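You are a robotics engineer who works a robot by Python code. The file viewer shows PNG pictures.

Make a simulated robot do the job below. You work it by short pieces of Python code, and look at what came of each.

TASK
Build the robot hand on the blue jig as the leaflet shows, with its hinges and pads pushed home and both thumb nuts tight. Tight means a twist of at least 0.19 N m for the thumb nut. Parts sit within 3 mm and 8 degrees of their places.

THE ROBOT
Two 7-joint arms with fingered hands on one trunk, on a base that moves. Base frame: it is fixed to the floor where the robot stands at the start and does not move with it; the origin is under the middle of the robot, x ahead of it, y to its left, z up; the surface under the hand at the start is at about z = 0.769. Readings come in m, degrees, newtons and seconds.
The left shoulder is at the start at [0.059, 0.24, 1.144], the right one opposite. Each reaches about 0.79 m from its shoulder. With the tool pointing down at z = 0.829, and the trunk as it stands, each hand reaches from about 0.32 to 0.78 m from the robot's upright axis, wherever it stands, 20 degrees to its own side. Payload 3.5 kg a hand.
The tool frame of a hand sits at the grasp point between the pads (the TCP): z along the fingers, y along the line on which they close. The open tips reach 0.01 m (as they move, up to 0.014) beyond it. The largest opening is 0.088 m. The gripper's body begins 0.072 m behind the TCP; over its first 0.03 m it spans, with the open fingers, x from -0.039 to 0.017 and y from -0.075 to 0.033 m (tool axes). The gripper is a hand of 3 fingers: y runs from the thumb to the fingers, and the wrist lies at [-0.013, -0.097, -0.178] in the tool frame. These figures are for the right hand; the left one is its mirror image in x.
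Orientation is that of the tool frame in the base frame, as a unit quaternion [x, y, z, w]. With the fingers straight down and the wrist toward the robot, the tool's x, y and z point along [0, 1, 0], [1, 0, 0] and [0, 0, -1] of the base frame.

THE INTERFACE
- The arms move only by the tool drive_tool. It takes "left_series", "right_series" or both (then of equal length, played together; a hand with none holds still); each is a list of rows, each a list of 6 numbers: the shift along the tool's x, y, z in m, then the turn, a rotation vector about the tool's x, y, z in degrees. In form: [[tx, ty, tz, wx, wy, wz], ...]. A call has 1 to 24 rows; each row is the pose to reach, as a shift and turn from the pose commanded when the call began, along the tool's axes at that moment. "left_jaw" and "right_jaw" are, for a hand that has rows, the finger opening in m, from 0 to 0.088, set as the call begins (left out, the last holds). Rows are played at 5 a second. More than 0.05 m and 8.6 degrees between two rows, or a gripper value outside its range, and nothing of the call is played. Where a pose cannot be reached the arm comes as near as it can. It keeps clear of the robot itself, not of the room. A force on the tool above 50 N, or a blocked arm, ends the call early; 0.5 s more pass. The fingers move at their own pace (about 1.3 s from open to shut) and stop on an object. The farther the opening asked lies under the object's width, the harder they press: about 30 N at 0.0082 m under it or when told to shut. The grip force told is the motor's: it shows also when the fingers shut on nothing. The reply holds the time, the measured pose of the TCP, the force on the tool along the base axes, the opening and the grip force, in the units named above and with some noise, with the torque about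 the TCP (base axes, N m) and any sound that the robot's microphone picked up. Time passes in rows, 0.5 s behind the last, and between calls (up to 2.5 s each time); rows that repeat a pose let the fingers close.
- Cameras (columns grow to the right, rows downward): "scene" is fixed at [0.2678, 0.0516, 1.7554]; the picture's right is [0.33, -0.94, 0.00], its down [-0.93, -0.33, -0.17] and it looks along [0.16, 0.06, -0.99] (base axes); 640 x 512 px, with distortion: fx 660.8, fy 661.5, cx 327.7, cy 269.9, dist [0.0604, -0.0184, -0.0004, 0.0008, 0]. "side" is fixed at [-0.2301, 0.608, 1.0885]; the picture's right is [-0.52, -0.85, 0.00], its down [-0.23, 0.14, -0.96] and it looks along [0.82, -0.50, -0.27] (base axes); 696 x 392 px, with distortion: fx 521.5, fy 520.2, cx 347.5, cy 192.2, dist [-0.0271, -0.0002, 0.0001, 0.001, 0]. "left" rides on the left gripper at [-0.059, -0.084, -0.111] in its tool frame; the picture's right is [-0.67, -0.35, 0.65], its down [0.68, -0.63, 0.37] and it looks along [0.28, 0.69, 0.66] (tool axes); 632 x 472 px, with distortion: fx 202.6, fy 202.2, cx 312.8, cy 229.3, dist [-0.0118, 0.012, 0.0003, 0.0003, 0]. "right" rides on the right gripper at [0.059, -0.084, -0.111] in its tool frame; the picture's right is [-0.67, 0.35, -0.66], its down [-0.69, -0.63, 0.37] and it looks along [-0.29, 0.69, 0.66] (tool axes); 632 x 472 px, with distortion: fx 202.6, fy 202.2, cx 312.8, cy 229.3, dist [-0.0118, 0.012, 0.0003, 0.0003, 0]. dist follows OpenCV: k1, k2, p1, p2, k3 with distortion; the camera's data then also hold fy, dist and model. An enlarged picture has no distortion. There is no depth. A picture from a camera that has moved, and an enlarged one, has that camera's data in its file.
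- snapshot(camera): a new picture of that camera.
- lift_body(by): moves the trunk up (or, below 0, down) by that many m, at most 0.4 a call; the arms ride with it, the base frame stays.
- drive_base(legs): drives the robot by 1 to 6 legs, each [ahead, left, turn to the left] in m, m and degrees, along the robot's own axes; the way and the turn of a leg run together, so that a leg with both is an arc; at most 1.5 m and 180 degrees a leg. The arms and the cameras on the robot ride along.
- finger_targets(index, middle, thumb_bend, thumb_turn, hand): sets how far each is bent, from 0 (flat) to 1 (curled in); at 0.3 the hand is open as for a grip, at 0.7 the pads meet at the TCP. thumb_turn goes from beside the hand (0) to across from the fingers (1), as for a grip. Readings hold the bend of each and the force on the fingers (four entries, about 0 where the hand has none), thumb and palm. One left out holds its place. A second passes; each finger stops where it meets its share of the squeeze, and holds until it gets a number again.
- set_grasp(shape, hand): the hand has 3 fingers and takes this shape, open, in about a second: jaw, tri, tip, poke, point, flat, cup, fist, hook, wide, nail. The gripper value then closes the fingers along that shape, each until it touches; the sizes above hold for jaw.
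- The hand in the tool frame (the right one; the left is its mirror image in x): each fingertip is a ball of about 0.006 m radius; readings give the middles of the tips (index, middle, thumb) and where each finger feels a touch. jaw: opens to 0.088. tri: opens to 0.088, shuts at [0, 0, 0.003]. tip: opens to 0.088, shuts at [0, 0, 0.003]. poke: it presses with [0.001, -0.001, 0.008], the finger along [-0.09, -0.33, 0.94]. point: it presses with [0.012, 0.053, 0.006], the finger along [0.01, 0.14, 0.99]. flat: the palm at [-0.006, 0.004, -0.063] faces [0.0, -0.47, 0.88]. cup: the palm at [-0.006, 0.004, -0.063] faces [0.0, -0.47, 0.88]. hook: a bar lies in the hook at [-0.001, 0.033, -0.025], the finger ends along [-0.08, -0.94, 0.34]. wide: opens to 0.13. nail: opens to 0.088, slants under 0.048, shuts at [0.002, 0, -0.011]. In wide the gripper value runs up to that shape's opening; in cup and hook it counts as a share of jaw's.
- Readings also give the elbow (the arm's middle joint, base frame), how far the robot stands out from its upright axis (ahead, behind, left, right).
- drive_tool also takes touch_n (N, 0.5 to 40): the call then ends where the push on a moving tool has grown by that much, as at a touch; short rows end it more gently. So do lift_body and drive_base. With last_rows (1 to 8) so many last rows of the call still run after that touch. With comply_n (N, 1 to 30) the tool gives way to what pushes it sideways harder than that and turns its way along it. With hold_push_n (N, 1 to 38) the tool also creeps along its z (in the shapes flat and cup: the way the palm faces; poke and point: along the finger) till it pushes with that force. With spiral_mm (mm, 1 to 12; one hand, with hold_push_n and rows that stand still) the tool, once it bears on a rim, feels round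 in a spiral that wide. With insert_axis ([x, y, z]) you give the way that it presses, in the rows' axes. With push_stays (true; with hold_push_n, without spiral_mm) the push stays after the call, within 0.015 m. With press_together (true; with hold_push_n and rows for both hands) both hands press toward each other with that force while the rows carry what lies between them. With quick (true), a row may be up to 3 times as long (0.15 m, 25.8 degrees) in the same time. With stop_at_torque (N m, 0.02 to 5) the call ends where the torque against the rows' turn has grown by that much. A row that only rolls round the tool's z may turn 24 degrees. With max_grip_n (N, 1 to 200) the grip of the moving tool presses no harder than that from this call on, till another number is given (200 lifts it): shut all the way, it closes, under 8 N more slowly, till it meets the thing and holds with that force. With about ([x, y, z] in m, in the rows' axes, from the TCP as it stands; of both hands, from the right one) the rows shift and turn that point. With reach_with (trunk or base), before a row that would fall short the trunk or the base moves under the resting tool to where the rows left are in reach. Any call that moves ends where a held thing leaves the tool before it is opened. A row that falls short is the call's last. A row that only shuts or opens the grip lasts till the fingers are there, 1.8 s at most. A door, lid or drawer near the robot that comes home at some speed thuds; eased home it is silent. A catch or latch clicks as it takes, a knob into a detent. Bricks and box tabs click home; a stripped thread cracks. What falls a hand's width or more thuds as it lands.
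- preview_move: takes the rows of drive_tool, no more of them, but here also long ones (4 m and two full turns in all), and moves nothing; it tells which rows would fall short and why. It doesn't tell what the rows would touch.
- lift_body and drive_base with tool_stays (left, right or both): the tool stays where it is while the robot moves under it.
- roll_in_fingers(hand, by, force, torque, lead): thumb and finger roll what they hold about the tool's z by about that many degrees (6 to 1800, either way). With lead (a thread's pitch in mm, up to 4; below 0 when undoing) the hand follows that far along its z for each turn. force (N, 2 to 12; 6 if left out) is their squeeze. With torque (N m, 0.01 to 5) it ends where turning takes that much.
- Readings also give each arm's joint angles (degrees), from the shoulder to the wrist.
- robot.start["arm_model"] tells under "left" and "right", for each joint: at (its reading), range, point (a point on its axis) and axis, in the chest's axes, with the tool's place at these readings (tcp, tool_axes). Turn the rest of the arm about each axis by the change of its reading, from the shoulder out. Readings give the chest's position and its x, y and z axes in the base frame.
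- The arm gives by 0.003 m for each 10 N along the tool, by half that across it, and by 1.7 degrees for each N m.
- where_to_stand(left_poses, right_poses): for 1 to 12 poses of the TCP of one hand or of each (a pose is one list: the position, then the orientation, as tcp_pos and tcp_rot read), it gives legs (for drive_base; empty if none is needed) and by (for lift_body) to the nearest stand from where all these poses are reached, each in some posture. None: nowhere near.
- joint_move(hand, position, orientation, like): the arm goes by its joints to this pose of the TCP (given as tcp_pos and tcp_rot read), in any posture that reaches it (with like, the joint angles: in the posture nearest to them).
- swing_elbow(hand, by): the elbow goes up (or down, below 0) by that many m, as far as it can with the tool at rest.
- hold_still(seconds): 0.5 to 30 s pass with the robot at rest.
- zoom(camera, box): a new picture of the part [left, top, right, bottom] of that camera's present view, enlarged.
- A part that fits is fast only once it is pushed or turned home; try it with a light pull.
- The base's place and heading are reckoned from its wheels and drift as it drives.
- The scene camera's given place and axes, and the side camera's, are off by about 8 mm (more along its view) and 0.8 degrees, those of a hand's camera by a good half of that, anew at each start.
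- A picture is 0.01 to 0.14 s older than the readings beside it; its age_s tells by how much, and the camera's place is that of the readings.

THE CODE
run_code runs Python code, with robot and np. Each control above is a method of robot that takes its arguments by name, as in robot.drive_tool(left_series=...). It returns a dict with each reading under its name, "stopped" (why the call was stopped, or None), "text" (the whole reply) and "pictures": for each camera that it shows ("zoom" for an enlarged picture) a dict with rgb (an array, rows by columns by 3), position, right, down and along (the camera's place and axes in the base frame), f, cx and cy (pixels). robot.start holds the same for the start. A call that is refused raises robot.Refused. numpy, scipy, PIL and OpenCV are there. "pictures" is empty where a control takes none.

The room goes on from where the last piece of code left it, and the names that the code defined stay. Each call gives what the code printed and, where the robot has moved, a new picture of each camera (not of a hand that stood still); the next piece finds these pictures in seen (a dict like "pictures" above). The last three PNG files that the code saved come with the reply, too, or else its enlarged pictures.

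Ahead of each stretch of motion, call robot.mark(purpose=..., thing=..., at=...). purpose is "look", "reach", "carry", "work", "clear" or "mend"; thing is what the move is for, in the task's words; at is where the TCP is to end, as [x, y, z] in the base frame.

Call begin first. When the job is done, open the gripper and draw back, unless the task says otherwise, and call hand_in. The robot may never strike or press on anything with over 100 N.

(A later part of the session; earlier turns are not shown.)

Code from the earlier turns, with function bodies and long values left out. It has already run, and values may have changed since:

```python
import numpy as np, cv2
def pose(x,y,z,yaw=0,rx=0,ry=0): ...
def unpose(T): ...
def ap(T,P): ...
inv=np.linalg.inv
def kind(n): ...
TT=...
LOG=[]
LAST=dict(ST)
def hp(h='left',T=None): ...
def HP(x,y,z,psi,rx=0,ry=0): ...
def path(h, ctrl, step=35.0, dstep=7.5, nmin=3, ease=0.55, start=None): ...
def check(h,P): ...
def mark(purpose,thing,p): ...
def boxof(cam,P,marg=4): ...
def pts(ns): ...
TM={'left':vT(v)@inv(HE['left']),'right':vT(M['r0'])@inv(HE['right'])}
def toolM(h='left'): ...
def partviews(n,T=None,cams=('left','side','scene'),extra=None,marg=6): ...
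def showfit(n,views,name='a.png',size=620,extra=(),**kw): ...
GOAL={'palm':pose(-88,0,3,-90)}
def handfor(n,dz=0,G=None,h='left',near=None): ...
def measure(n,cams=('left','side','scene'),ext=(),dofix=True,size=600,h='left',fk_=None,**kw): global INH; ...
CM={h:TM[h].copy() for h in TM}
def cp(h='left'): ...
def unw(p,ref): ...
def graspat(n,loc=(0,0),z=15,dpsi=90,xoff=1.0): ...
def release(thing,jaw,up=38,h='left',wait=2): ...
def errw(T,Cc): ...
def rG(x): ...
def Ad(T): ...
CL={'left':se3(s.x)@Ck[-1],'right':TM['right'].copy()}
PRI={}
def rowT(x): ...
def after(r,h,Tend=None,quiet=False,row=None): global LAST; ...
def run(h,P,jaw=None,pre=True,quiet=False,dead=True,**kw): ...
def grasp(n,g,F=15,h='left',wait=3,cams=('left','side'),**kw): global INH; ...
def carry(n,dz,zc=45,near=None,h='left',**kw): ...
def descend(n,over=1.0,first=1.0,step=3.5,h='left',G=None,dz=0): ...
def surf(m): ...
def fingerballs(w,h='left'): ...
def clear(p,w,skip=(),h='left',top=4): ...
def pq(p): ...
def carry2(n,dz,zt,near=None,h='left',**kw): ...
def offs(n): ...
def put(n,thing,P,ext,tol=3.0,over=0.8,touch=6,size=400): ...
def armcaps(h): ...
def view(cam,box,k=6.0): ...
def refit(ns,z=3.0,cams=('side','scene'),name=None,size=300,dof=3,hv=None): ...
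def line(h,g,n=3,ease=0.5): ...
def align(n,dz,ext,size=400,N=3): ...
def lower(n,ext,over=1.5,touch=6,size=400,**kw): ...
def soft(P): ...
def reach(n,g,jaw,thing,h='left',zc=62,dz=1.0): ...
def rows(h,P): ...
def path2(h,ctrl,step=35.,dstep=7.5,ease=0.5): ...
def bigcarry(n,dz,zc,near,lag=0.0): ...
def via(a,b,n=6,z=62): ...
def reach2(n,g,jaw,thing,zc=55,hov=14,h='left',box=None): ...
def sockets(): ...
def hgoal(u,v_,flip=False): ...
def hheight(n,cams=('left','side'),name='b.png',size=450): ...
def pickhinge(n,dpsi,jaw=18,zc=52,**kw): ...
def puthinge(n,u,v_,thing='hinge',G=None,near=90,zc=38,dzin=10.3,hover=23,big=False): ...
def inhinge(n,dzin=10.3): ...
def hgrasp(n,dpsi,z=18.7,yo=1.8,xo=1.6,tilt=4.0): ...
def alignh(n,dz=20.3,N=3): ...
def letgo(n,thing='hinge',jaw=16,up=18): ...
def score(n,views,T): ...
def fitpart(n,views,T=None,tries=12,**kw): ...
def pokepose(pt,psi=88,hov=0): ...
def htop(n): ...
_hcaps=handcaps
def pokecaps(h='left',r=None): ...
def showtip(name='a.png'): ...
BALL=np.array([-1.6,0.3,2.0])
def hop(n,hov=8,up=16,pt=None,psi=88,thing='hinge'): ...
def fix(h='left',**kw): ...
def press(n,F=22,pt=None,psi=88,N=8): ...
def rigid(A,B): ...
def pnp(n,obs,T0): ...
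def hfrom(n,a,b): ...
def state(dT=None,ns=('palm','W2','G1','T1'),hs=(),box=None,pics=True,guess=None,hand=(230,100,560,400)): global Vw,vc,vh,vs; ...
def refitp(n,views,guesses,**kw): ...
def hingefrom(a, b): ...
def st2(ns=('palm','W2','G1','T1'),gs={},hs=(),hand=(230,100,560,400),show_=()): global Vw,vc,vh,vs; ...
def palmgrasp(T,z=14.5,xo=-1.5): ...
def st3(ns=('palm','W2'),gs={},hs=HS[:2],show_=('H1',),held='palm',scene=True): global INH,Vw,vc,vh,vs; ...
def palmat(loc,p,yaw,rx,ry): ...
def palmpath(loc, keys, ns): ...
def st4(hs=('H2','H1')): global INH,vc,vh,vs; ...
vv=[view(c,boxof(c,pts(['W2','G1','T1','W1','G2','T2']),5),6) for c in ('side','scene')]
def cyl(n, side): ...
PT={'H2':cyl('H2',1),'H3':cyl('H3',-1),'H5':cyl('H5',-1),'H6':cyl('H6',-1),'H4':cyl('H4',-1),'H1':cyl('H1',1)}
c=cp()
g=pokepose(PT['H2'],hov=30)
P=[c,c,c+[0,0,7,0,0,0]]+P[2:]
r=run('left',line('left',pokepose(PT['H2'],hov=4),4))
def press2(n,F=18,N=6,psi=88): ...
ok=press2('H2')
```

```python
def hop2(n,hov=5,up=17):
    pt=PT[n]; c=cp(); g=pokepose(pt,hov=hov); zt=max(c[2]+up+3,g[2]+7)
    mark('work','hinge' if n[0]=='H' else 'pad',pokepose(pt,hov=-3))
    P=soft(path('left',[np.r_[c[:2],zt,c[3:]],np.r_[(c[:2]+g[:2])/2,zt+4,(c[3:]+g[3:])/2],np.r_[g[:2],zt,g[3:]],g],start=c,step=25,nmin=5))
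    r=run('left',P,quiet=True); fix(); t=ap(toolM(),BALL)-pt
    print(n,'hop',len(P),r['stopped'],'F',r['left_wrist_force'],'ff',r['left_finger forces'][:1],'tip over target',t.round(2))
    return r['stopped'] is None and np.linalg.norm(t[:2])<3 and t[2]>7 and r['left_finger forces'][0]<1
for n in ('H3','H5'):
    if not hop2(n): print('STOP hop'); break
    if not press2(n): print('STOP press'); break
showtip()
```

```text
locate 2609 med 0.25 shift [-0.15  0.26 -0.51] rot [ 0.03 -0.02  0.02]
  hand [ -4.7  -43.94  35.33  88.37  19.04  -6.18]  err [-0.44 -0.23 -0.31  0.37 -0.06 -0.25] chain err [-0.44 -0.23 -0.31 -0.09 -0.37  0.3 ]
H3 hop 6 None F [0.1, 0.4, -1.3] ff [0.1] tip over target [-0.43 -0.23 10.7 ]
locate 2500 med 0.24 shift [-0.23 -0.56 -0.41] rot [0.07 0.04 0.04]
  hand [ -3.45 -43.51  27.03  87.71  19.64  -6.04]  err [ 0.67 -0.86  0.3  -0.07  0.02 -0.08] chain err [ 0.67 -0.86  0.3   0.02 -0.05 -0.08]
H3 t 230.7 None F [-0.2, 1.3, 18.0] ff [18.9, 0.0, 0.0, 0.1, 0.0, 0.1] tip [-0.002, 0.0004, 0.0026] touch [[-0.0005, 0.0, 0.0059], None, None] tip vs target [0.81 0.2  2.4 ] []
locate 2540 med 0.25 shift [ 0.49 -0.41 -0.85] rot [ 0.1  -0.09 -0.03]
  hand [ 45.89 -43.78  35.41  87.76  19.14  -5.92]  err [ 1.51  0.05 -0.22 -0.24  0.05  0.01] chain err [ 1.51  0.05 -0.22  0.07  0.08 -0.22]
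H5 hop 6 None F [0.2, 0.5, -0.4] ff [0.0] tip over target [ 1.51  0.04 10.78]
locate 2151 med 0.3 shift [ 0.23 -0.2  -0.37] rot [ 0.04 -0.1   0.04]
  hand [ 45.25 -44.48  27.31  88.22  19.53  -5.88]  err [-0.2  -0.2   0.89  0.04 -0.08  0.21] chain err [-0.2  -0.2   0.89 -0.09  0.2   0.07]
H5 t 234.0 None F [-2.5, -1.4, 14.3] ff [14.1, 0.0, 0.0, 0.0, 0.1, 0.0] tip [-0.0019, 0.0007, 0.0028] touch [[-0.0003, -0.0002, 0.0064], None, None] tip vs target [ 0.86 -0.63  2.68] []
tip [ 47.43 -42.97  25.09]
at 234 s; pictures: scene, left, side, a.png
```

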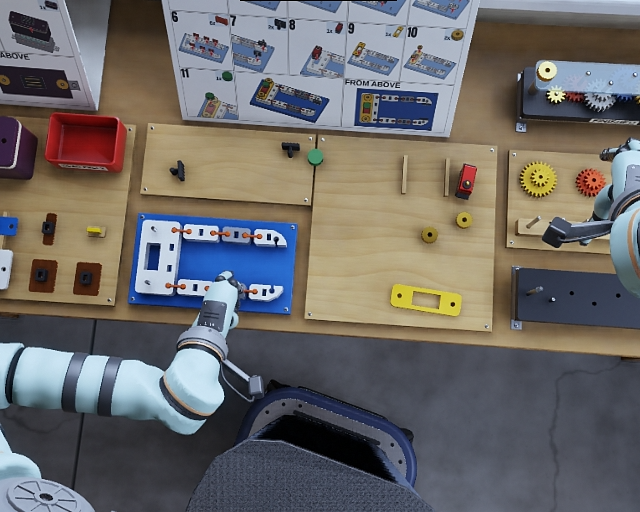

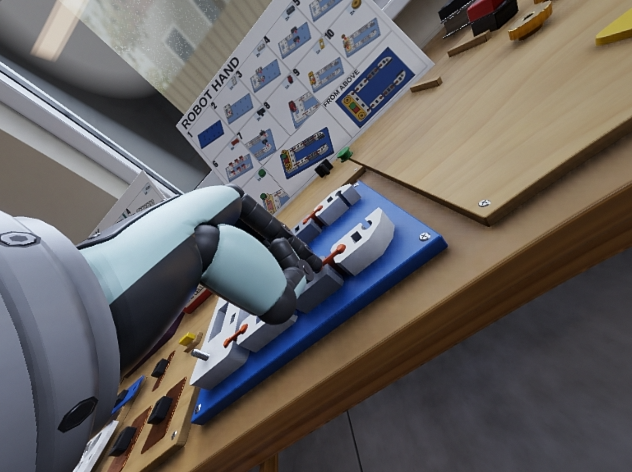

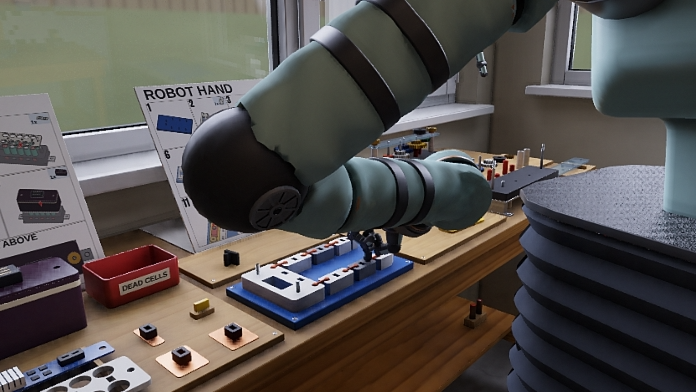

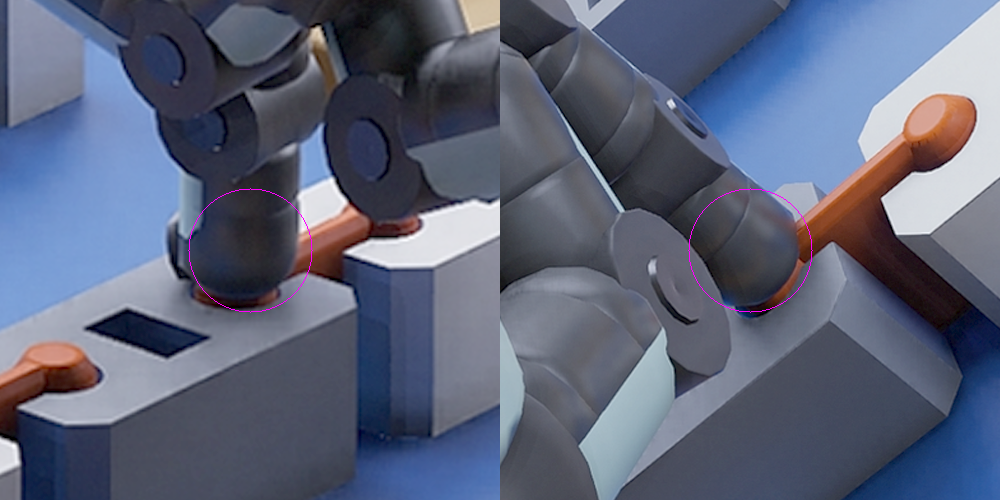

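```python
for n in ('H6','H4','H1'):
    if not hop2(n): print('STOP hop'); break
    if not press2(n,N=7): print('STOP press'); break
showtip()
```

```text
locate 2692 med 0.32 shift [-0.45  0.78 -0.77] rot [-0.09  0.04  0.07]
  hand [44.36 41.76 35.07 88.27 19.09 -5.75]  err [ 0.24  1.32 -0.56  0.27 -0.    0.18] chain err [ 0.24  1.32 -0.56 -0.03  0.09  0.28]
H6 hop 7 None F [0.4, -0.8, -0.3] ff [0.1] tip over target [ 0.23  1.33 10.43]
locate 2436 med 0.34 shift [ 0.81 -0.17 -0.45] rot [0.03 0.01 0.02]
  hand [44.96 40.72 26.94 88.23 19.56 -5.88]  err [ 1.39 -0.43  0.37  0.04  0.23  0.  ] chain err [ 1.39 -0.43  0.37  0.22 -0.01  0.05]
H6 t 237.3 None F [0.2, 0.5, 18.2] ff [18.3, 0.0, 0.0, 0.1, 0.0, 0.1] tip [-0.0018, -0.0013, 0.0019] touch [[-0.0023, -0.0018, 0.0047], None, None] tip vs target [0.83 0.31 2.31] []
locate 2649 med 0.34 shift [ 0.13 -0.49 -0.73] rot [0.07 0.05 0.01]
  hand [-4.25 41.28 34.49 88.23 19.11 -5.79]  err [-0.51 -0.31 -1.14  0.23  0.02  0.14] chain err [-0.51 -0.31 -1.14 -0.    0.06  0.24]
H4 hop 6 None F [0.3, 0.8, 0.2] ff [0.0] tip over target [-0.52 -0.31  9.86]
locate 2514 med 0.36 shift [ 0.03 -0.5  -0.47] rot [-0.04 -0.06 -0.01]
  hand [-2.74 41.81 27.07 87.77 19.47 -6.51]  err [-0.69 -0.61  0.88  0.1  -0.01  0.1 ] chain err [-0.69 -0.61  0.88 -0.02  0.06  0.11]
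H4 t 240.4 None F [0.9, 1.4, 18.0] ff [18.1, 0.1, 0.0, 0.0, 0.0, 0.0] tip [-0.0017, -0.0003, 0.0024] touch [[-0.0007, -0.001, 0.0052], None, None] tip vs target [1.01 0.22 2.46] []
locate 2635 med 0.39 shift [ 0.11 -1.42 -0.38] rot [ 0.12 -0.01  0.09]
  hand [-39.96  40.04  34.5   87.81  19.02  -6.45]  err [-0.8  -1.37 -1.14 -0.19 -0.07 -0.51] chain err [-0.8  -1.37 -1.14 -0.05 -0.44 -0.27]
H1 hop 6 None F [-0.6, 0.0, -0.2] ff [0.0] tip over target [-0.79 -1.38  9.88]
locate 2531 med 0.42 shift [-1.11  1.34 -0.74] rot [-0.02  0.01 -0.04]
  hand [-38.29  42.38  27.29  88.17  20.03  -5.82]  err [-2.13  2.49 -0.61  0.27  0.    0.03] chain err [-2.13  2.49 -0.61 -0.02 -0.06  0.26]
H1 t 244.0 None F [-2.1, 1.1, 18.0] ff [17.3, 0.1, 0.0, 0.0, 0.0, 0.0] tip [-0.0017, 0.0009, 0.0024] touch [[-0.0002, 0.0, 0.0066], None, None] tip vs target [0.86 1.   2.67] []
tip [-36.35  43.96  25.51]
at 244 s; pictures: scene, left, side, a.png
```

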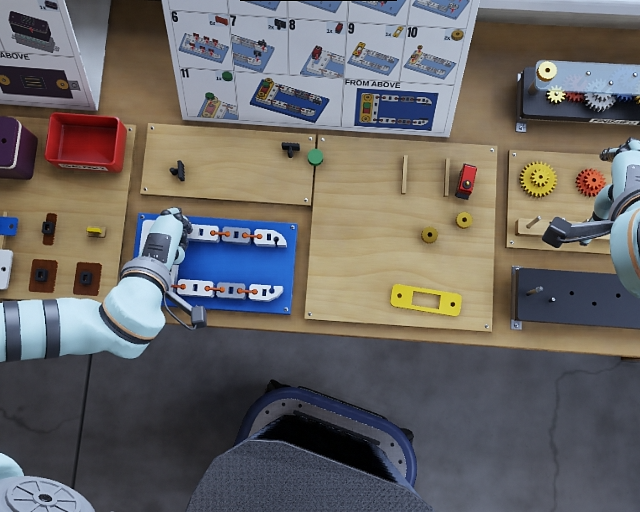

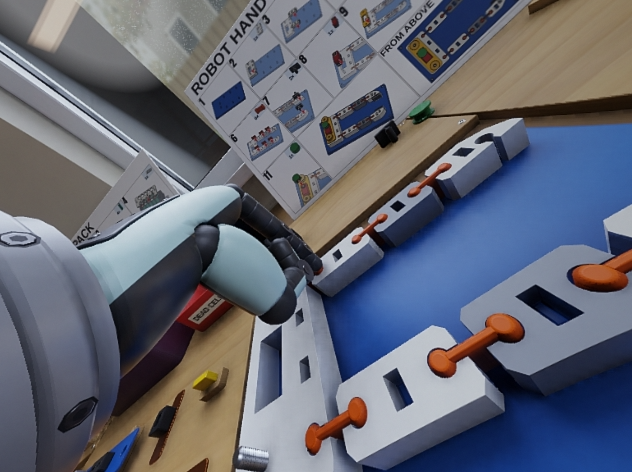

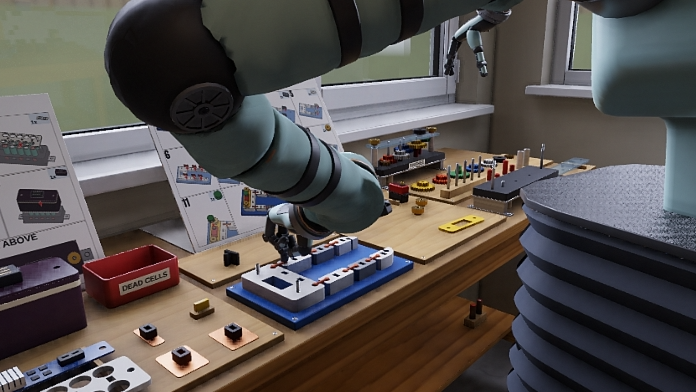

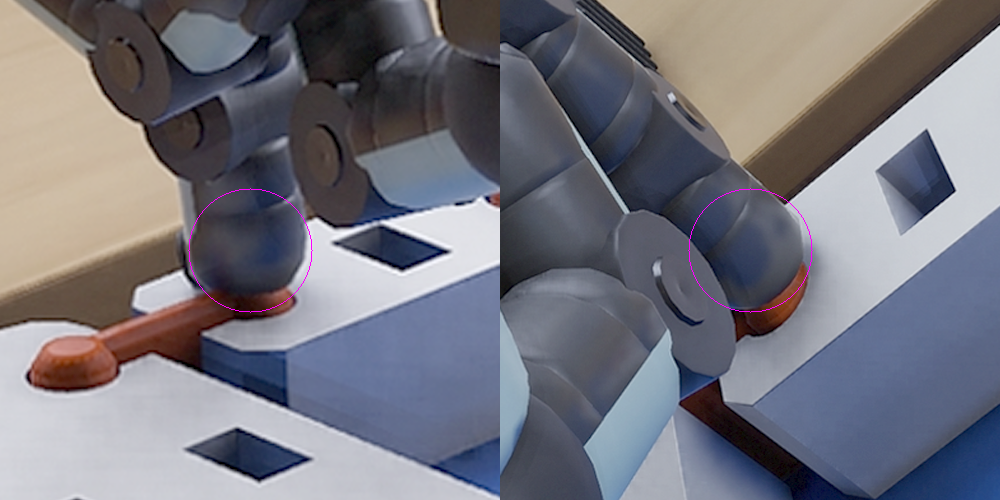

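```python
vv=partviews('P1',cams=('side','scene')); TT['P1']=fitpart('P1',vv,dof=3,rngs=(5,3,2)); showfit('P1',vv,'a.png',450,g=0.5)
def padgrasp(n,z=18.3,yo=6.4,xo=0.0,tilt=0.0):
    g=graspat(n,loc=(0,yo),z=z,dpsi=90,xoff=xo); Y=HP(*g)[:3,1]; g[4:]=tilt*np.array([Y[1],-Y[0]]); return g
gP=padgrasp('P1'); print(gP.round(1),clear(gP,29))
for L in LOG:
    d=L[4]
    if d['left_shape']=='jaw' and 0.012<d['left_width']<0.025 and d['left_grip_force']>10: print(L[1],d['left_width'],d['left_grip_force'],d['left_fingertips'],d.get('left_touch'))
for n in ('T1','T2'): print(n,unpose(TT[n]).round(2),kind(n))
GOAL['P1']=TT['T2']@pose(11,-3,0,180); GOAL['P2']=TT['T1']@pose(11,3,0,0); print(unpose(GOAL['P1']).round(2),unpose(GOAL['P2']).round(2))
c=cp(); gh=gP+[0,0,36,0,0,0]
P1_=path('left',[np.r_[c[:2],c[2]+30,c[3:]],np.r_[c[0]-3,c[1]+15,66,c[3]-10,c[4]*0.8,c[5]*0.8],np.r_[gh[0]+3,gh[1]-10,66,gh[3]+8,1,0],gh],start=c)
print(len(P1_),check('left',P1_+[gP]))
INH=inv(HP(*gP))@TT['P1']; gg=handfor('P1',10,near=-90); print(gg.round(1))
print(check('left',P1_+[gP]+via(gP,gg,6)))
```

```text
fit P1 [-73.47 136.24   0.   -81.22   0.     0.  ] n [207, 189] med [0.22, 0.14] sd [0.03 0.02 2.98]
  score [0.88 0.86]
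[-67.1 137.2  18.3   8.8   0.   -0. ] [(4.0, 'P1'), (74.8, 'W1'), (81.5, 'H1'), (82.5, 'peg2')]
24.3 0.0157 14.7 [[-0.0064, 0.0133, 0.0024], [0.0092, 0.0143, 0.004], [-0.0011, -0.0152, 0.0022]] [[-0.0061, 0.0108, 0.0024], [0.01, 0.0103, 0.0038], [-0.0008, -0.0101, 0.0028]]
25.9 0.0157 14.4 [[-0.0064, 0.0133, 0.0024], [0.0092, 0.0143, 0.004], [-0.0011, -0.0152, 0.0022]] [[-0.0062, 0.0105, 0.0034], [0.0092, 0.0101, 0.0043], [-0.0012, -0.0106, 0.0029]]
35.1 0.0158 15.2 [[-0.005, 0.0141, 0.0043], [0.009, 0.0151, 0.0024], [0.0011, -0.0149, 0.0022]] [[-0.0051, 0.0109, 0.0032], [0.0089, 0.0108, 0.0024], [0.0004, -0.0109, 0.0021]]
39.3 0.0159 14.9 [[-0.005, 0.0141, 0.0043], [0.009, 0.0151, 0.0024], [0.0007, -0.0151, 0.002]] [[-0.0047, 0.0102, 0.0041], [0.0087, 0.0106, 0.0029], [-0.0005, -0.0108, 0.0028]]
41.0 0.0159 15.1 [[-0.005, 0.0141, 0.0043], [0.009, 0.0151, 0.0024], [0.0007, -0.0151, 0.002]] [[-0.0044, 0.0114, 0.0027], [0.0091, 0.0107, 0.0034], [-0.0002, -0.0113, 0.0011]]
49.2 0.0159 15.4 [[-0.0054, 0.0143, 0.0043], [0.0097, 0.0141, 0.0037], [0.0, -0.0163, 0.0027]] [[-0.0046, 0.0102, 0.0046], [0.01, 0.0096, 0.0029], [0.0004, -0.0123, 0.0034]]
51.7 0.0156 15.2 [[-0.005, 0.0133, 0.0038], [0.0085, 0.0145, 0.0037], [-0.0005, -0.0143, 0.0022]] [[-0.0049, 0.0102, 0.0041], [0.0092, 0.0119, 0.0034], [-0.0002, -0.011, 0.0026]]
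53.2 0.0156 15.3 [[-0.005, 0.0136, 0.0049], [0.0085, 0.0145, 0.0037], [-0.0005, -0.0143, 0.0022]] [[-0.005, 0.0112, 0.0032], [0.0088, 0.0113, 0.0024], [0.0004, -0.0113, 0.0021]]
60.2 0.0164 10.9 [[-0.0046, 0.0131, 0.0045], [0.0094, 0.0135, 0.0038], [0.0, -0.0196, 0.0034]] [None, [0.0092, 0.0074, 0.0037], [0.0001, -0.0139, 0.003]]
62.2 0.0133 15.2 [[-0.008, 0.0112, 0.0043], [0.0101, 0.0142, 0.0033], [0.0001, -0.0162, 0.0035]] [[-0.0086, 0.008, 0.0045], [0.009, 0.0105, 0.0033], [-0.0001, -0.0136, 0.0028]]
63.3 0.0138 15.2 [[-0.008, 0.0112, 0.0043], [0.0101, 0.0142, 0.0033], [-0.0011, -0.0172, 0.0036]] [[-0.0075, 0.0078, 0.0044], [0.009, 0.0095, 0.0028], [-0.001, -0.0137, 0.0032]]
64.6 0.0127 14.6 [[-0.0061, 0.0114, 0.0037], [0.0094, 0.0129, 0.0031], [-0.0011, -0.0172, 0.0036]] [[-0.0042, 0.0083, 0.0045], [0.0091, 0.0078, 0.0027], [-0.0019, -0.0143, 0.0029]]
66.2 0.0123 15.0 [[-0.0045, 0.0124, 0.0037], [0.0093, 0.0132, 0.0032], [-0.0015, -0.0167, 0.0029]] [[-0.0048, 0.009, 0.0042], [0.0084, 0.0092, 0.0028], [-0.0011, -0.0126, 0.0031]]
72.7 0.0183 14.7 [[-0.005, 0.0145, 0.003], [0.0095, 0.0139, 0.0042], [-0.0001, -0.0158, 0.0025]] [[-0.0048, 0.0114, 0.0035], [0.0095, 0.0096, 0.0043], [0.0001, -0.0108, 0.0016]]
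77.9 0.0159 14.8 [[-0.0045, 0.0137, 0.0022], [0.0095, 0.0147, 0.0036], [-0.0001, -0.0151, 0.0023]] [[-0.0042, 0.0103, 0.0035], [0.0091, 0.0096, 0.0028], [0.0002, -0.0118, 0.0016]]
79.4 0.0159 14.8 [[-0.0045, 0.0137, 0.0022], [0.0095, 0.0147, 0.0036], [-0.0001, -0.0151, 0.0023]] [[-0.0039, 0.0111, 0.0026], [0.009, 0.0094, 0.0028], [0.0001, -0.012, 0.002]]
90.2 0.0187 15.5 [[-0.0054, 0.0139, 0.0035], [0.0093, 0.0145, 0.0025], [0.0009, -0.0153, 0.0026]] [[-0.0052, 0.0103, 0.003], [0.0084, 0.0103, 0.003], [-0.0003, -0.0124, 0.0019]]
91.5 0.0171 15.1 [[-0.0054, 0.0139, 0.0035], [0.0093, 0.0145, 0.0025], [0.0, -0.0156, 0.0027]] [[-0.0056, 0.0098, 0.0034], [0.009, 0.0104, 0.0033], [-0.0001, -0.0118, 0.0023]]
97.2 0.0167 14.7 [[-0.0054, 0.0139, 0.0035], [0.0096, 0.014, 0.0046], [0.0001, -0.0144, 0.0019]] [[-0.0051, 0.0115, 0.0024], [0.0104, 0.0098, 0.0046], [0.0011, -0.0121, 0.0019]]
98.9 0.0165 14.9 [[-0.0054, 0.0139, 0.0035], [0.0096, 0.014, 0.0046], [0.0014, -0.0148, 0.0019]] [[-0.005, 0.0103, 0.0027], [0.0089, 0.0096, 0.0032], [0.0008, -0.0124, 0.0023]]
T1 [ 82.26 -42.01   3.     0.16   0.     0.  ] T1
T2 [82.19 41.93  3.    1.45  0.    0.  ] T2
[  93.26   39.21    3.   -178.55    0.      0.  ] [ 93.25 -38.98   3.     0.16   0.     0.  ]
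15 every row is in reach
[ 93.4  32.8  31.3 -88.6   0.    0. ]
every row is in reach
at 244 s; pictures: scene, side, a.png
```

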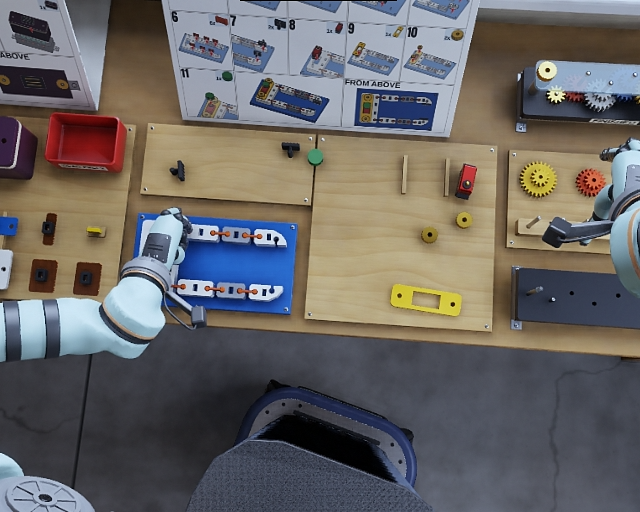

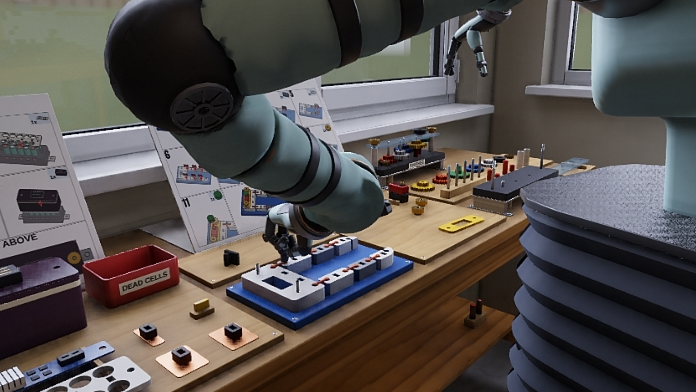

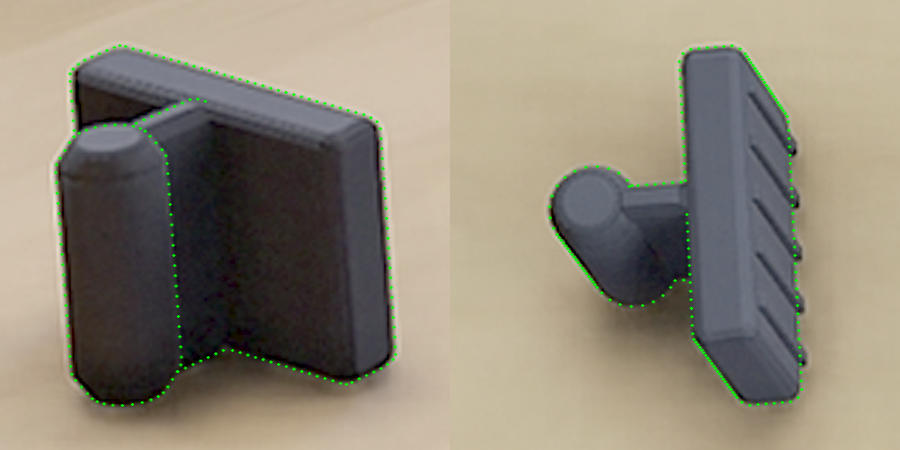

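```python
gP=padgrasp('P1',z=18.4,yo=6.0,tilt=2.5); gh=gP+[0,0,34,0,0,0]; c=cp()
P1_=path('left',[np.r_[c[:2],c[2]+30,c[3:]],np.r_[c[0]-3,c[1]+15,66,c[3]-10,c[4]*0.8,c[5]*0.8],np.r_[gh[0]+3,gh[1]-10,66,gh[3]+8,1,-2],gh],start=c)
P1_=[c+(P1_[0]-c)*0.5]+P1_
mark('reach','pad',gP)
r=run('left',P1_); 
r=robot.set_grasp(shape='jaw',hand='left'); pri=PRI['left']; after(r,'left',TM['left'].copy(),row=[0]*6); handcaps=_hcaps; fix(K=0.6)
r=run('left',[gP+[0,0,d,0,0,0] for d in (30,23,15,8,3,0.6,0)],jaw=29); fix()
tp=ap(toolM(),np.array(LAST['left_fingertips'])*1000); print(ap(inv(TT['P1']),tp).round(1))
vv=partviews('P1',cams=('left','side'),marg=14); showfit('P1',vv,'a.png',500,marg=2.0,g=0.55)
```

```text
t 247.9 stopped: None | hand [-67.54 137.16  52.4    8.78   0.38  -2.47] read [-70.2 135.8  51.8   9.    0.4  -2.4] w 0.0 grip 0.1 F [0.5, 0.2, -1.1] Tq [-0.01, 0.01, 0.0]
  tips [[-0.0017, 0.0002, 0.0021], [0.0079, -0.0028, -0.0393], [-0.0048, -0.0027, -0.035]] ff [0.0, 0.1, 0.0, 0.0, 0.1, 0.0] q [87.1, 72.2, -129.9, 77.6, -3.0, 43.2, 52.9] elbow [0.2556, 0.4685, 1.2135]
  TEXT: ["left joints allow a turn about the tool's z of: [260.0, -150.0]", 'stops so far: 1, the hardest at 58 N']
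t 248.8 stopped: None | hand [-67.54 137.16  52.4    8.78   0.38  -2.47] read [-70.  135.7  51.6   9.    0.4  -2.4] w 0.0785 grip 0.0 F [1.0, -0.1, -0.5] Tq [0.01, 0.02, 0.04]
  tips [[-0.0046, 0.0467, 0.0037], [0.0088, 0.0425, 0.0036], [-0.0002, -0.0467, 0.0024]] ff [0.0, 0.1, 0.1, 0.0, 0.0, 0.0] q [87.1, 72.2, -129.9, 77.6, -3.0, 43.1, 52.9] elbow [0.2556, 0.4685, 1.2135]
  TEXT: ['stops so far: 1, the hardest at 58 N']
locate 4633 med 0.32 shift [-1.82  0.57 -0.73] rot [0.1  0.01 0.08]
  hand [-69.9  137.38  50.81   8.85   0.44  -2.54]  err [-2.37  0.22 -1.59  0.07  0.06 -0.06] chain err [-2.37  0.22 -1.59  0.06 -0.07  0.07]
t 250.8 stopped: None | hand [-67.54 137.16  18.4    8.78   0.38  -2.47] read [-66.6 135.2  17.    9.    0.4  -2.4] w 0.0272 grip 0.1 F [0.0, -0.6, -0.5] Tq [0.01, 0.02, 0.0]
  tips [[-0.0044, 0.0191, 0.0026], [0.0089, 0.0199, 0.0027], [-0.0001, -0.0183, 0.0023]] ff [0.1, 0.0, 0.1, 0.0, 0.0, 0.0] q [79.9, 69.3, -124.5, 73.2, -3.2, 42.8, 51.5] elbow [0.2624, 0.4668, 1.1807]
  TEXT: ["left joints allow a turn about the tool's z of: [250.0, -150.0]", 'stops so far: 1, the hardest at 58 N']
locate 3235 med 0.33 shift [-1.38  1.02  0.27] rot [ 0.11  0.   -0.  ]
  hand [-67.88 137.66  17.96   8.84   0.45  -2.54]  err [-0.34  0.5  -0.44  0.05  0.07 -0.07] chain err [-0.67  0.55 -0.69  0.1  -0.07  0.04]
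[[  3.8  24.9  16.2]
 [ -9.5  25.7  16.2]
 [ -0.4 -12.4  14.8]]
at 251 s; pictures: scene, left, side, a.png
```

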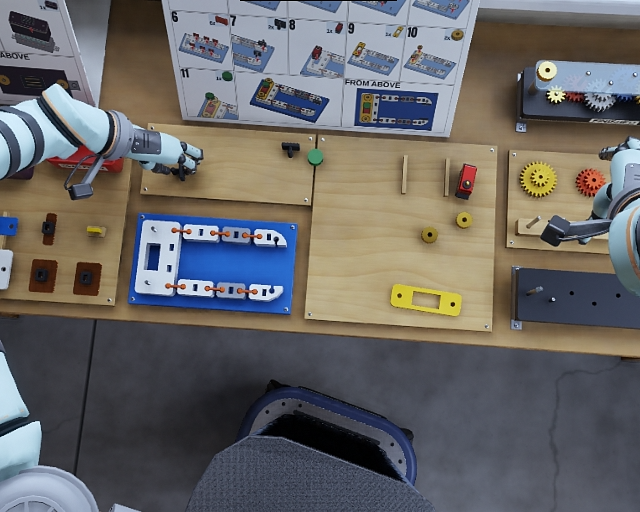

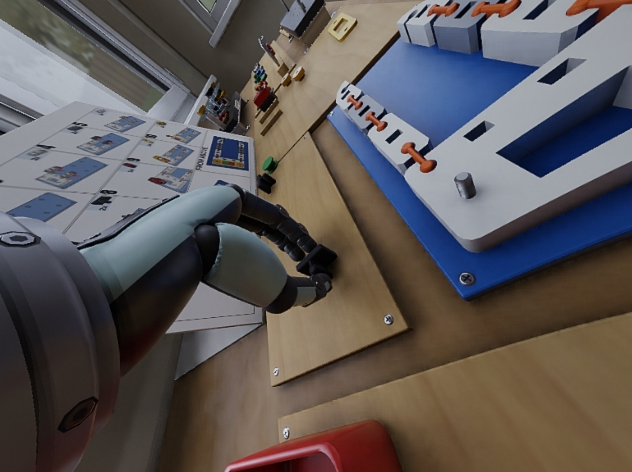

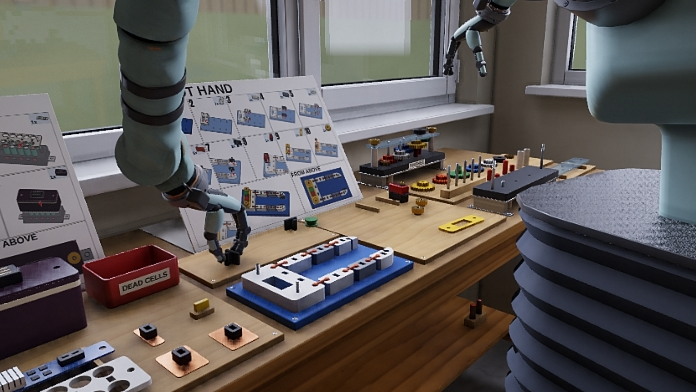

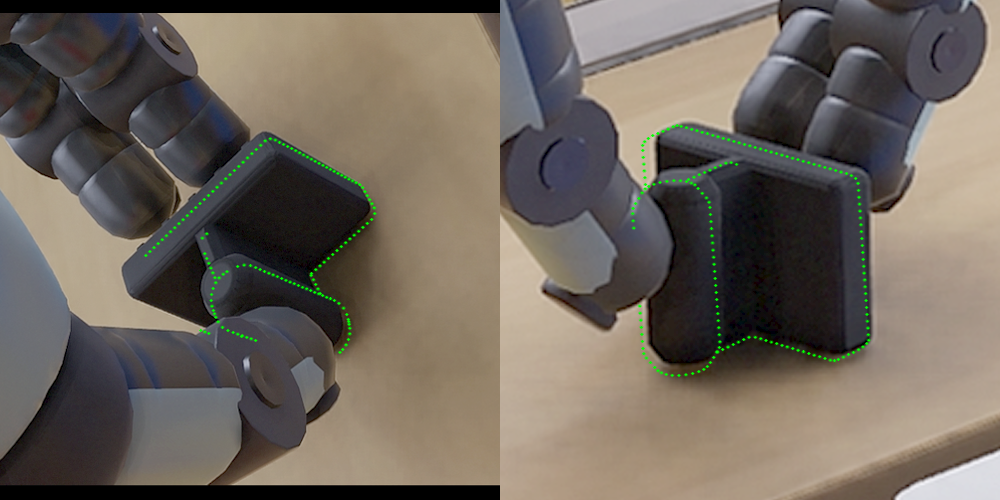

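```python
T0=TT['P1'].copy(); TT['P1']=fitpart('P1',vv,rngs=(16,10,5,3,2),step=0.5,thr=3.0); showfit('P1',vv,'a.png',500,marg=2.0,g=0.55)
print(unpose(inv(T0)@TT['P1']).round(2)); print(ap(inv(TT['P1']),tp).round(1)); print(padgrasp('P1',z=18.4,yo=6.0,tilt=2.5).round(1),hp().round(1))
```

```text
fit P1 [-72.74 136.6    0.68 -81.32  -0.84   3.57] n [206, 257] med [0.28, 0.18] sd [0.04 0.07 0.05 3.74 2.76 3.08]
  score [0.63 0.74]
[-0.24  0.77  0.68 -0.1  -3.66 -0.28]
[[  4.1  23.1  17. ]
 [ -9.2  23.9  17.1]
 [ -0.1 -14.1  13.3]]
[-66.8 137.5  18.4   8.7   0.4  -2.5] [-67.9 137.7  18.    8.8   0.5  -2.5]
at 251 s; pictures: a.png
```

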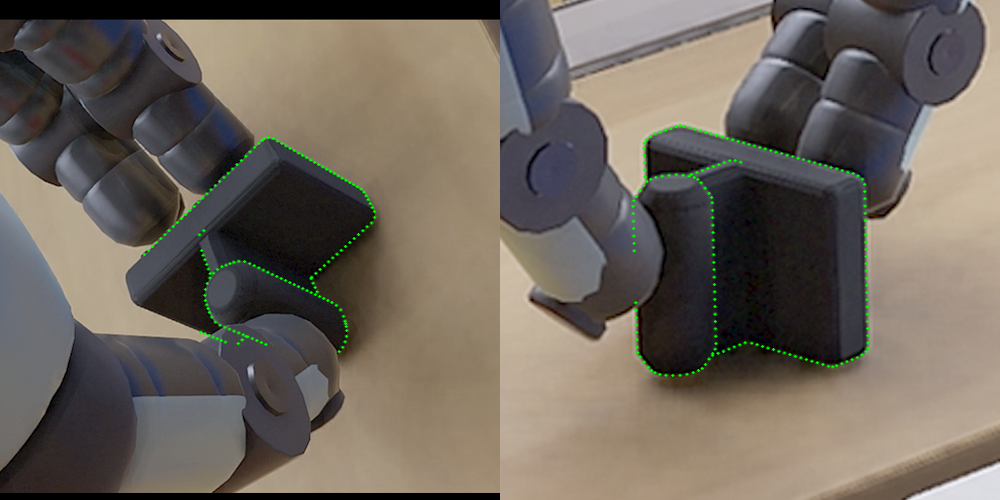

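```python
TT['P1']=pose(-73.2,136.4,0,-81.3)
g=padgrasp('P1',z=18.4,yo=6.0,tilt=2.5)
r=grasp('P1',g,F=10,wait=4,rngs=(16,10,5,3,2),step=0.5,thr=3.0)
```

```text
t 252.1 stopped: None | hand [-67.27 137.31  18.4    8.7    0.38  -2.47] read [-66.8 135.1  16.9   9.    0.4  -2.4] w 0.0125 grip 7.0 F [-1.1, -0.1, -0.5] Tq [0.01, 0.01, -0.02]
  tips [[-0.006, 0.0124, 0.0035], [0.0093, 0.012, 0.004], [0.0003, -0.014, 0.0022]] ff [6.5, 2.8, 0.1, 0.0, 9.1, 0.0] q [79.9, 69.3, -124.5, 73.2, -3.2, 42.7, 51.5] elbow [0.2624, 0.4668, 1.1807]
  TEXT: ["left joints allow a turn about the tool's z of: [250.0, -150.0]", 'stops so far: 1, the hardest at 58 N', 'left_mean force: [-0.03, 0.09, 0.4]', 'left_touch: [[-0.0061, 0.0085, 0.0039], [0.0089, 0.0082, 0.0035], [-0.0013, -0.0097, 0.003]]']
locate 3188 med 0.33 shift [-1.54  0.97  0.05] rot [ 0.09 -0.   -0.01]
  hand [-68.14 137.66  17.7    8.85   0.46  -2.53]  err [-0.87  0.35 -0.7   0.15  0.08 -0.06] chain err [-1.23  0.58 -1.06  0.12 -0.09  0.16]
fit P1 [-73.46 136.31   0.07 -80.3    0.65   0.42] n [179, 246] med [0.23, 0.27] sd [0.04 0.07 0.06 4.11 2.85 3.72]
  score [0.65 0.77]
  in hand [ -6.25  -0.54 -17.36 -89.16   0.64   2.89]
at 252 s; pictures: scene, left, side, b.png
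```

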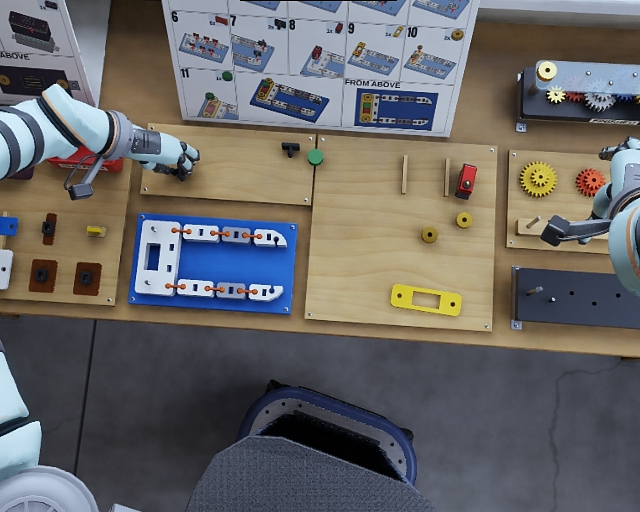

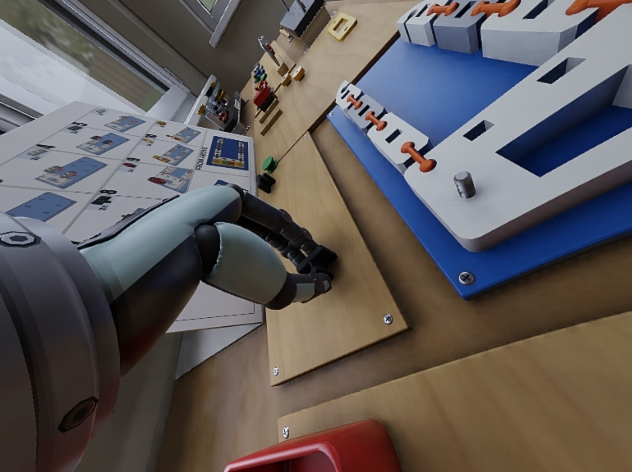

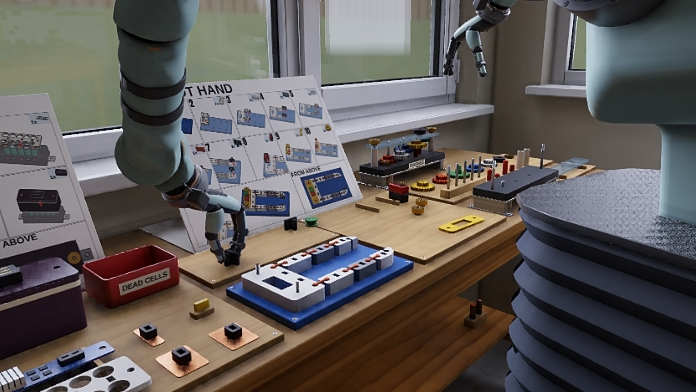

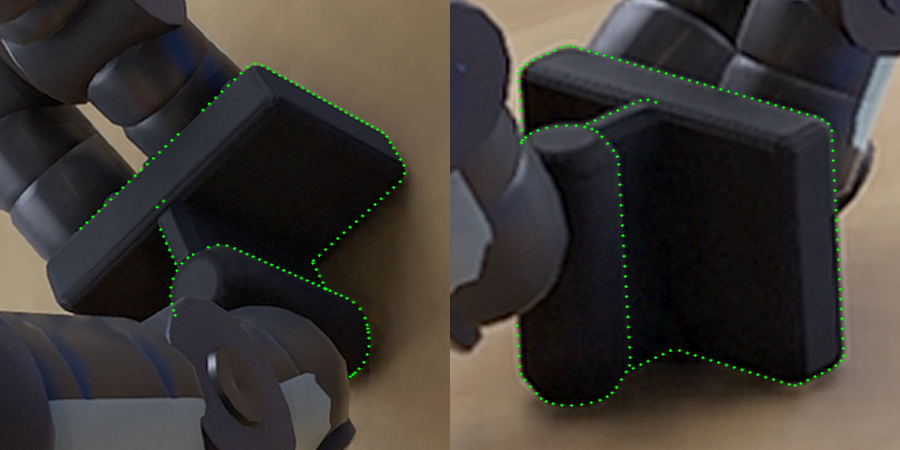

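```python
GOAL['P1']=TT['T2']@pose(11,-3.15,0,180)
mark('carry','pad',handfor('P1',10.5,near=-90))
P=soft(carry('P1',23,zc=40,near=-90)); print(len(P))
r=run('left',P)
vv=measure('P1',cams=('left','side','scene'),ext=['T2'],size=450,step=0.5,thr=3.0); print(offs('P1').round(2))
```

```text
20
t 257.0 stopped: None | hand [ 94.05  33.71  43.65 -89.39  -2.89   0.61] read [ 95.2  31.3  43.6 -89.5  -3.1   0.8] w 0.0136 grip 7.0 F [0.3, 0.3, 0.3] Tq [-0.02, 0.01, -0.05]
  tips [[-0.0037, 0.0134, 0.003], [0.0092, 0.0117, 0.0028], [-0.0011, -0.0144, 0.0023]] ff [4.9, 1.7, 0.0, 0.0, 6.7, 0.0] q [93.7, 38.1, -125.2, 71.2, -55.0, 86.1, 11.9] elbow [0.3549, 0.3188, 1.1854]
  TEXT: ["left joints allow a turn about the tool's z of: [180.0, -200.0]", 'stops so far: 1, the hardest at 58 N', 'left_touch: [[-0.0051, 0.0082, 0.0028], [0.0094, 0.0071, 0.0032], [-0.0021, -0.0096, 0.0034]]']
locate 3444 med 0.43 shift [ 0.27  1.83 -0.93] rot [ 0.02 -0.05  0.07]
  hand [ 96.08  35.04  42.81 -89.57  -3.13   0.68]  err [ 2.03  1.33 -0.84 -0.18 -0.23  0.06] chain err [ 2.03  1.33 -0.84 -0.23  0.06 -0.18]
fit P1 [  94.4    40.23   25.71 -174.02   -0.94    0.02] n [184, 211] med [0.17, 0.2] sd [0.02 0.03 0.03 3.41 2.44 2.82]
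  score [0.73 0.83]
  in hand [ -6.12  -1.43 -16.81 -84.46   0.68   2.18]
[ 1.14  1.17 22.71  4.53 -0.94  0.02]
at 257 s; pictures: scene, left, side, a.png
```

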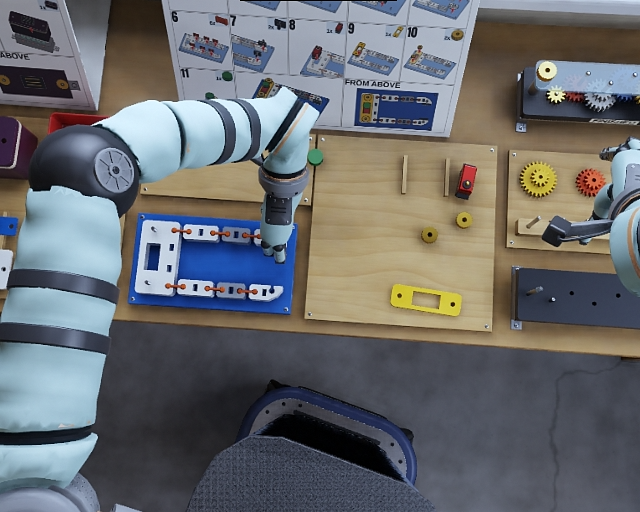

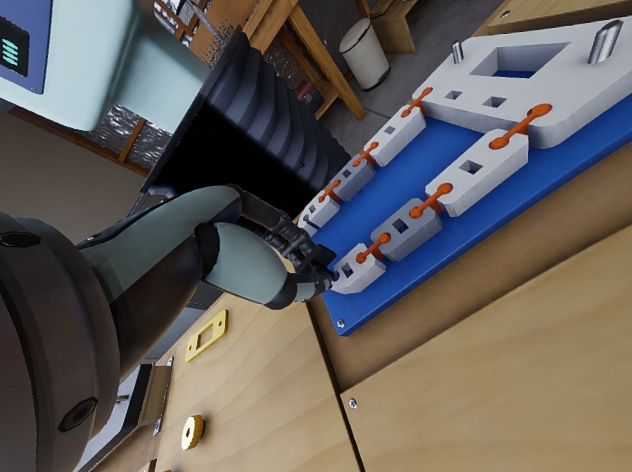

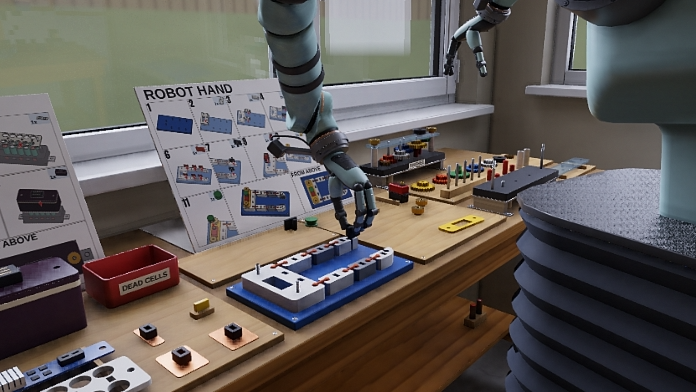

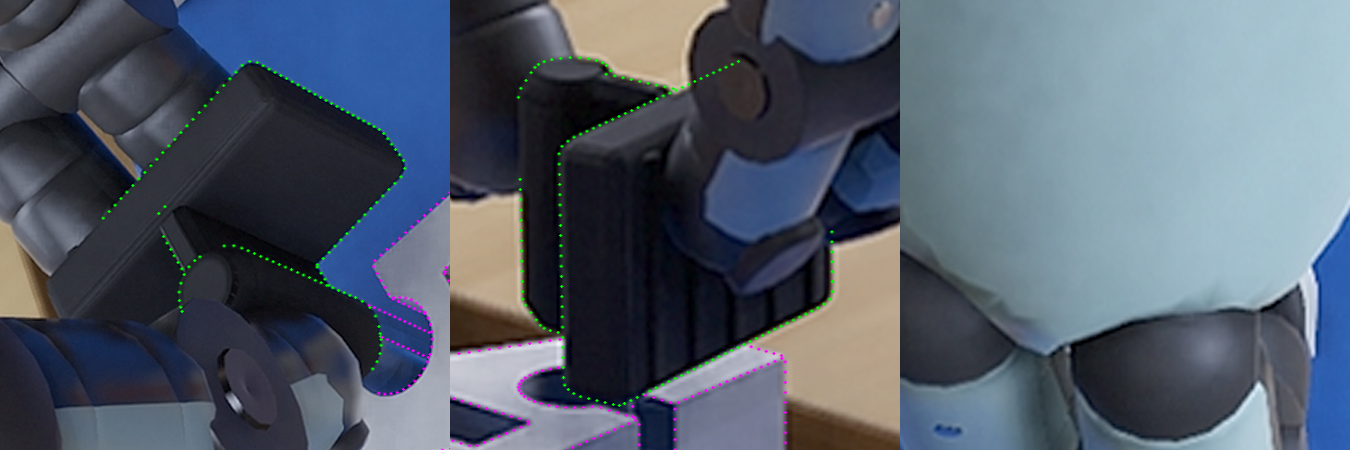

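```python
print(handfor('P1',20,near=-90).round(1))
r=run('left',line('left',handfor('P1',20.2,near=-90),3))
vv=measure('P1',cams=('left','side'),ext=['T2'],size=520,step=0.5,thr=3.0); print(offs('P1').round(2))
```

```text
[ 94.5  33.5  40.  -94.1  -2.1   0.8]
t 257.8 stopped: None | hand [ 94.5   33.48  40.22 -94.09  -2.13   0.83] read [ 94.1  30.2  40.4 -94.   -2.2   1.1] w 0.013 grip 7.0 F [0.1, -0.2, 0.3] Tq [-0.02, -0.01, -0.02]
  tips [[-0.0054, 0.0112, 0.0041], [0.0092, 0.0117, 0.0028], [0.0001, -0.0149, 0.0022]] ff [5.0, 2.0, 0.0, 0.0, 6.9, 0.0] q [94.2, 37.0, -125.8, 71.8, -57.1, 86.1, 9.9] elbow [0.3591, 0.3134, 1.1896]
  TEXT: ["left joints allow a turn about the tool's z of: [170.0, -210.0]", 'stops so far: 1, the hardest at 58 N', 'left_touch: [[-0.0044, 0.0074, 0.0024], [0.0095, 0.0072, 0.0042], [-0.0005, -0.0105, 0.0038]]']
locate 3513 med 0.42 shift [-1.13  1.48 -0.13] rot [-0.12 -0.24 -0.09]
  hand [ 94.42  33.57  40.27 -93.82  -2.36   0.9 ]  err [-0.08  0.09  0.05  0.27 -0.23  0.07] chain err [ 0.52  0.49 -0.19 -0.3   0.09  0.19]
fit P1 [  93.65   39.34   23.12 -179.63    0.5    -0.87] n [192, 209] med [0.14, 0.17] sd [0.02 0.02 0.03 3.46 2.37 2.89]
  score [0.71 0.86]
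  in hand [ -6.42  -0.93 -16.91 -85.82   1.58   2.97]
[ 0.39  0.27 20.12 -1.07  0.5  -0.87]
at 258 s; pictures: scene, left, side, a.png
```

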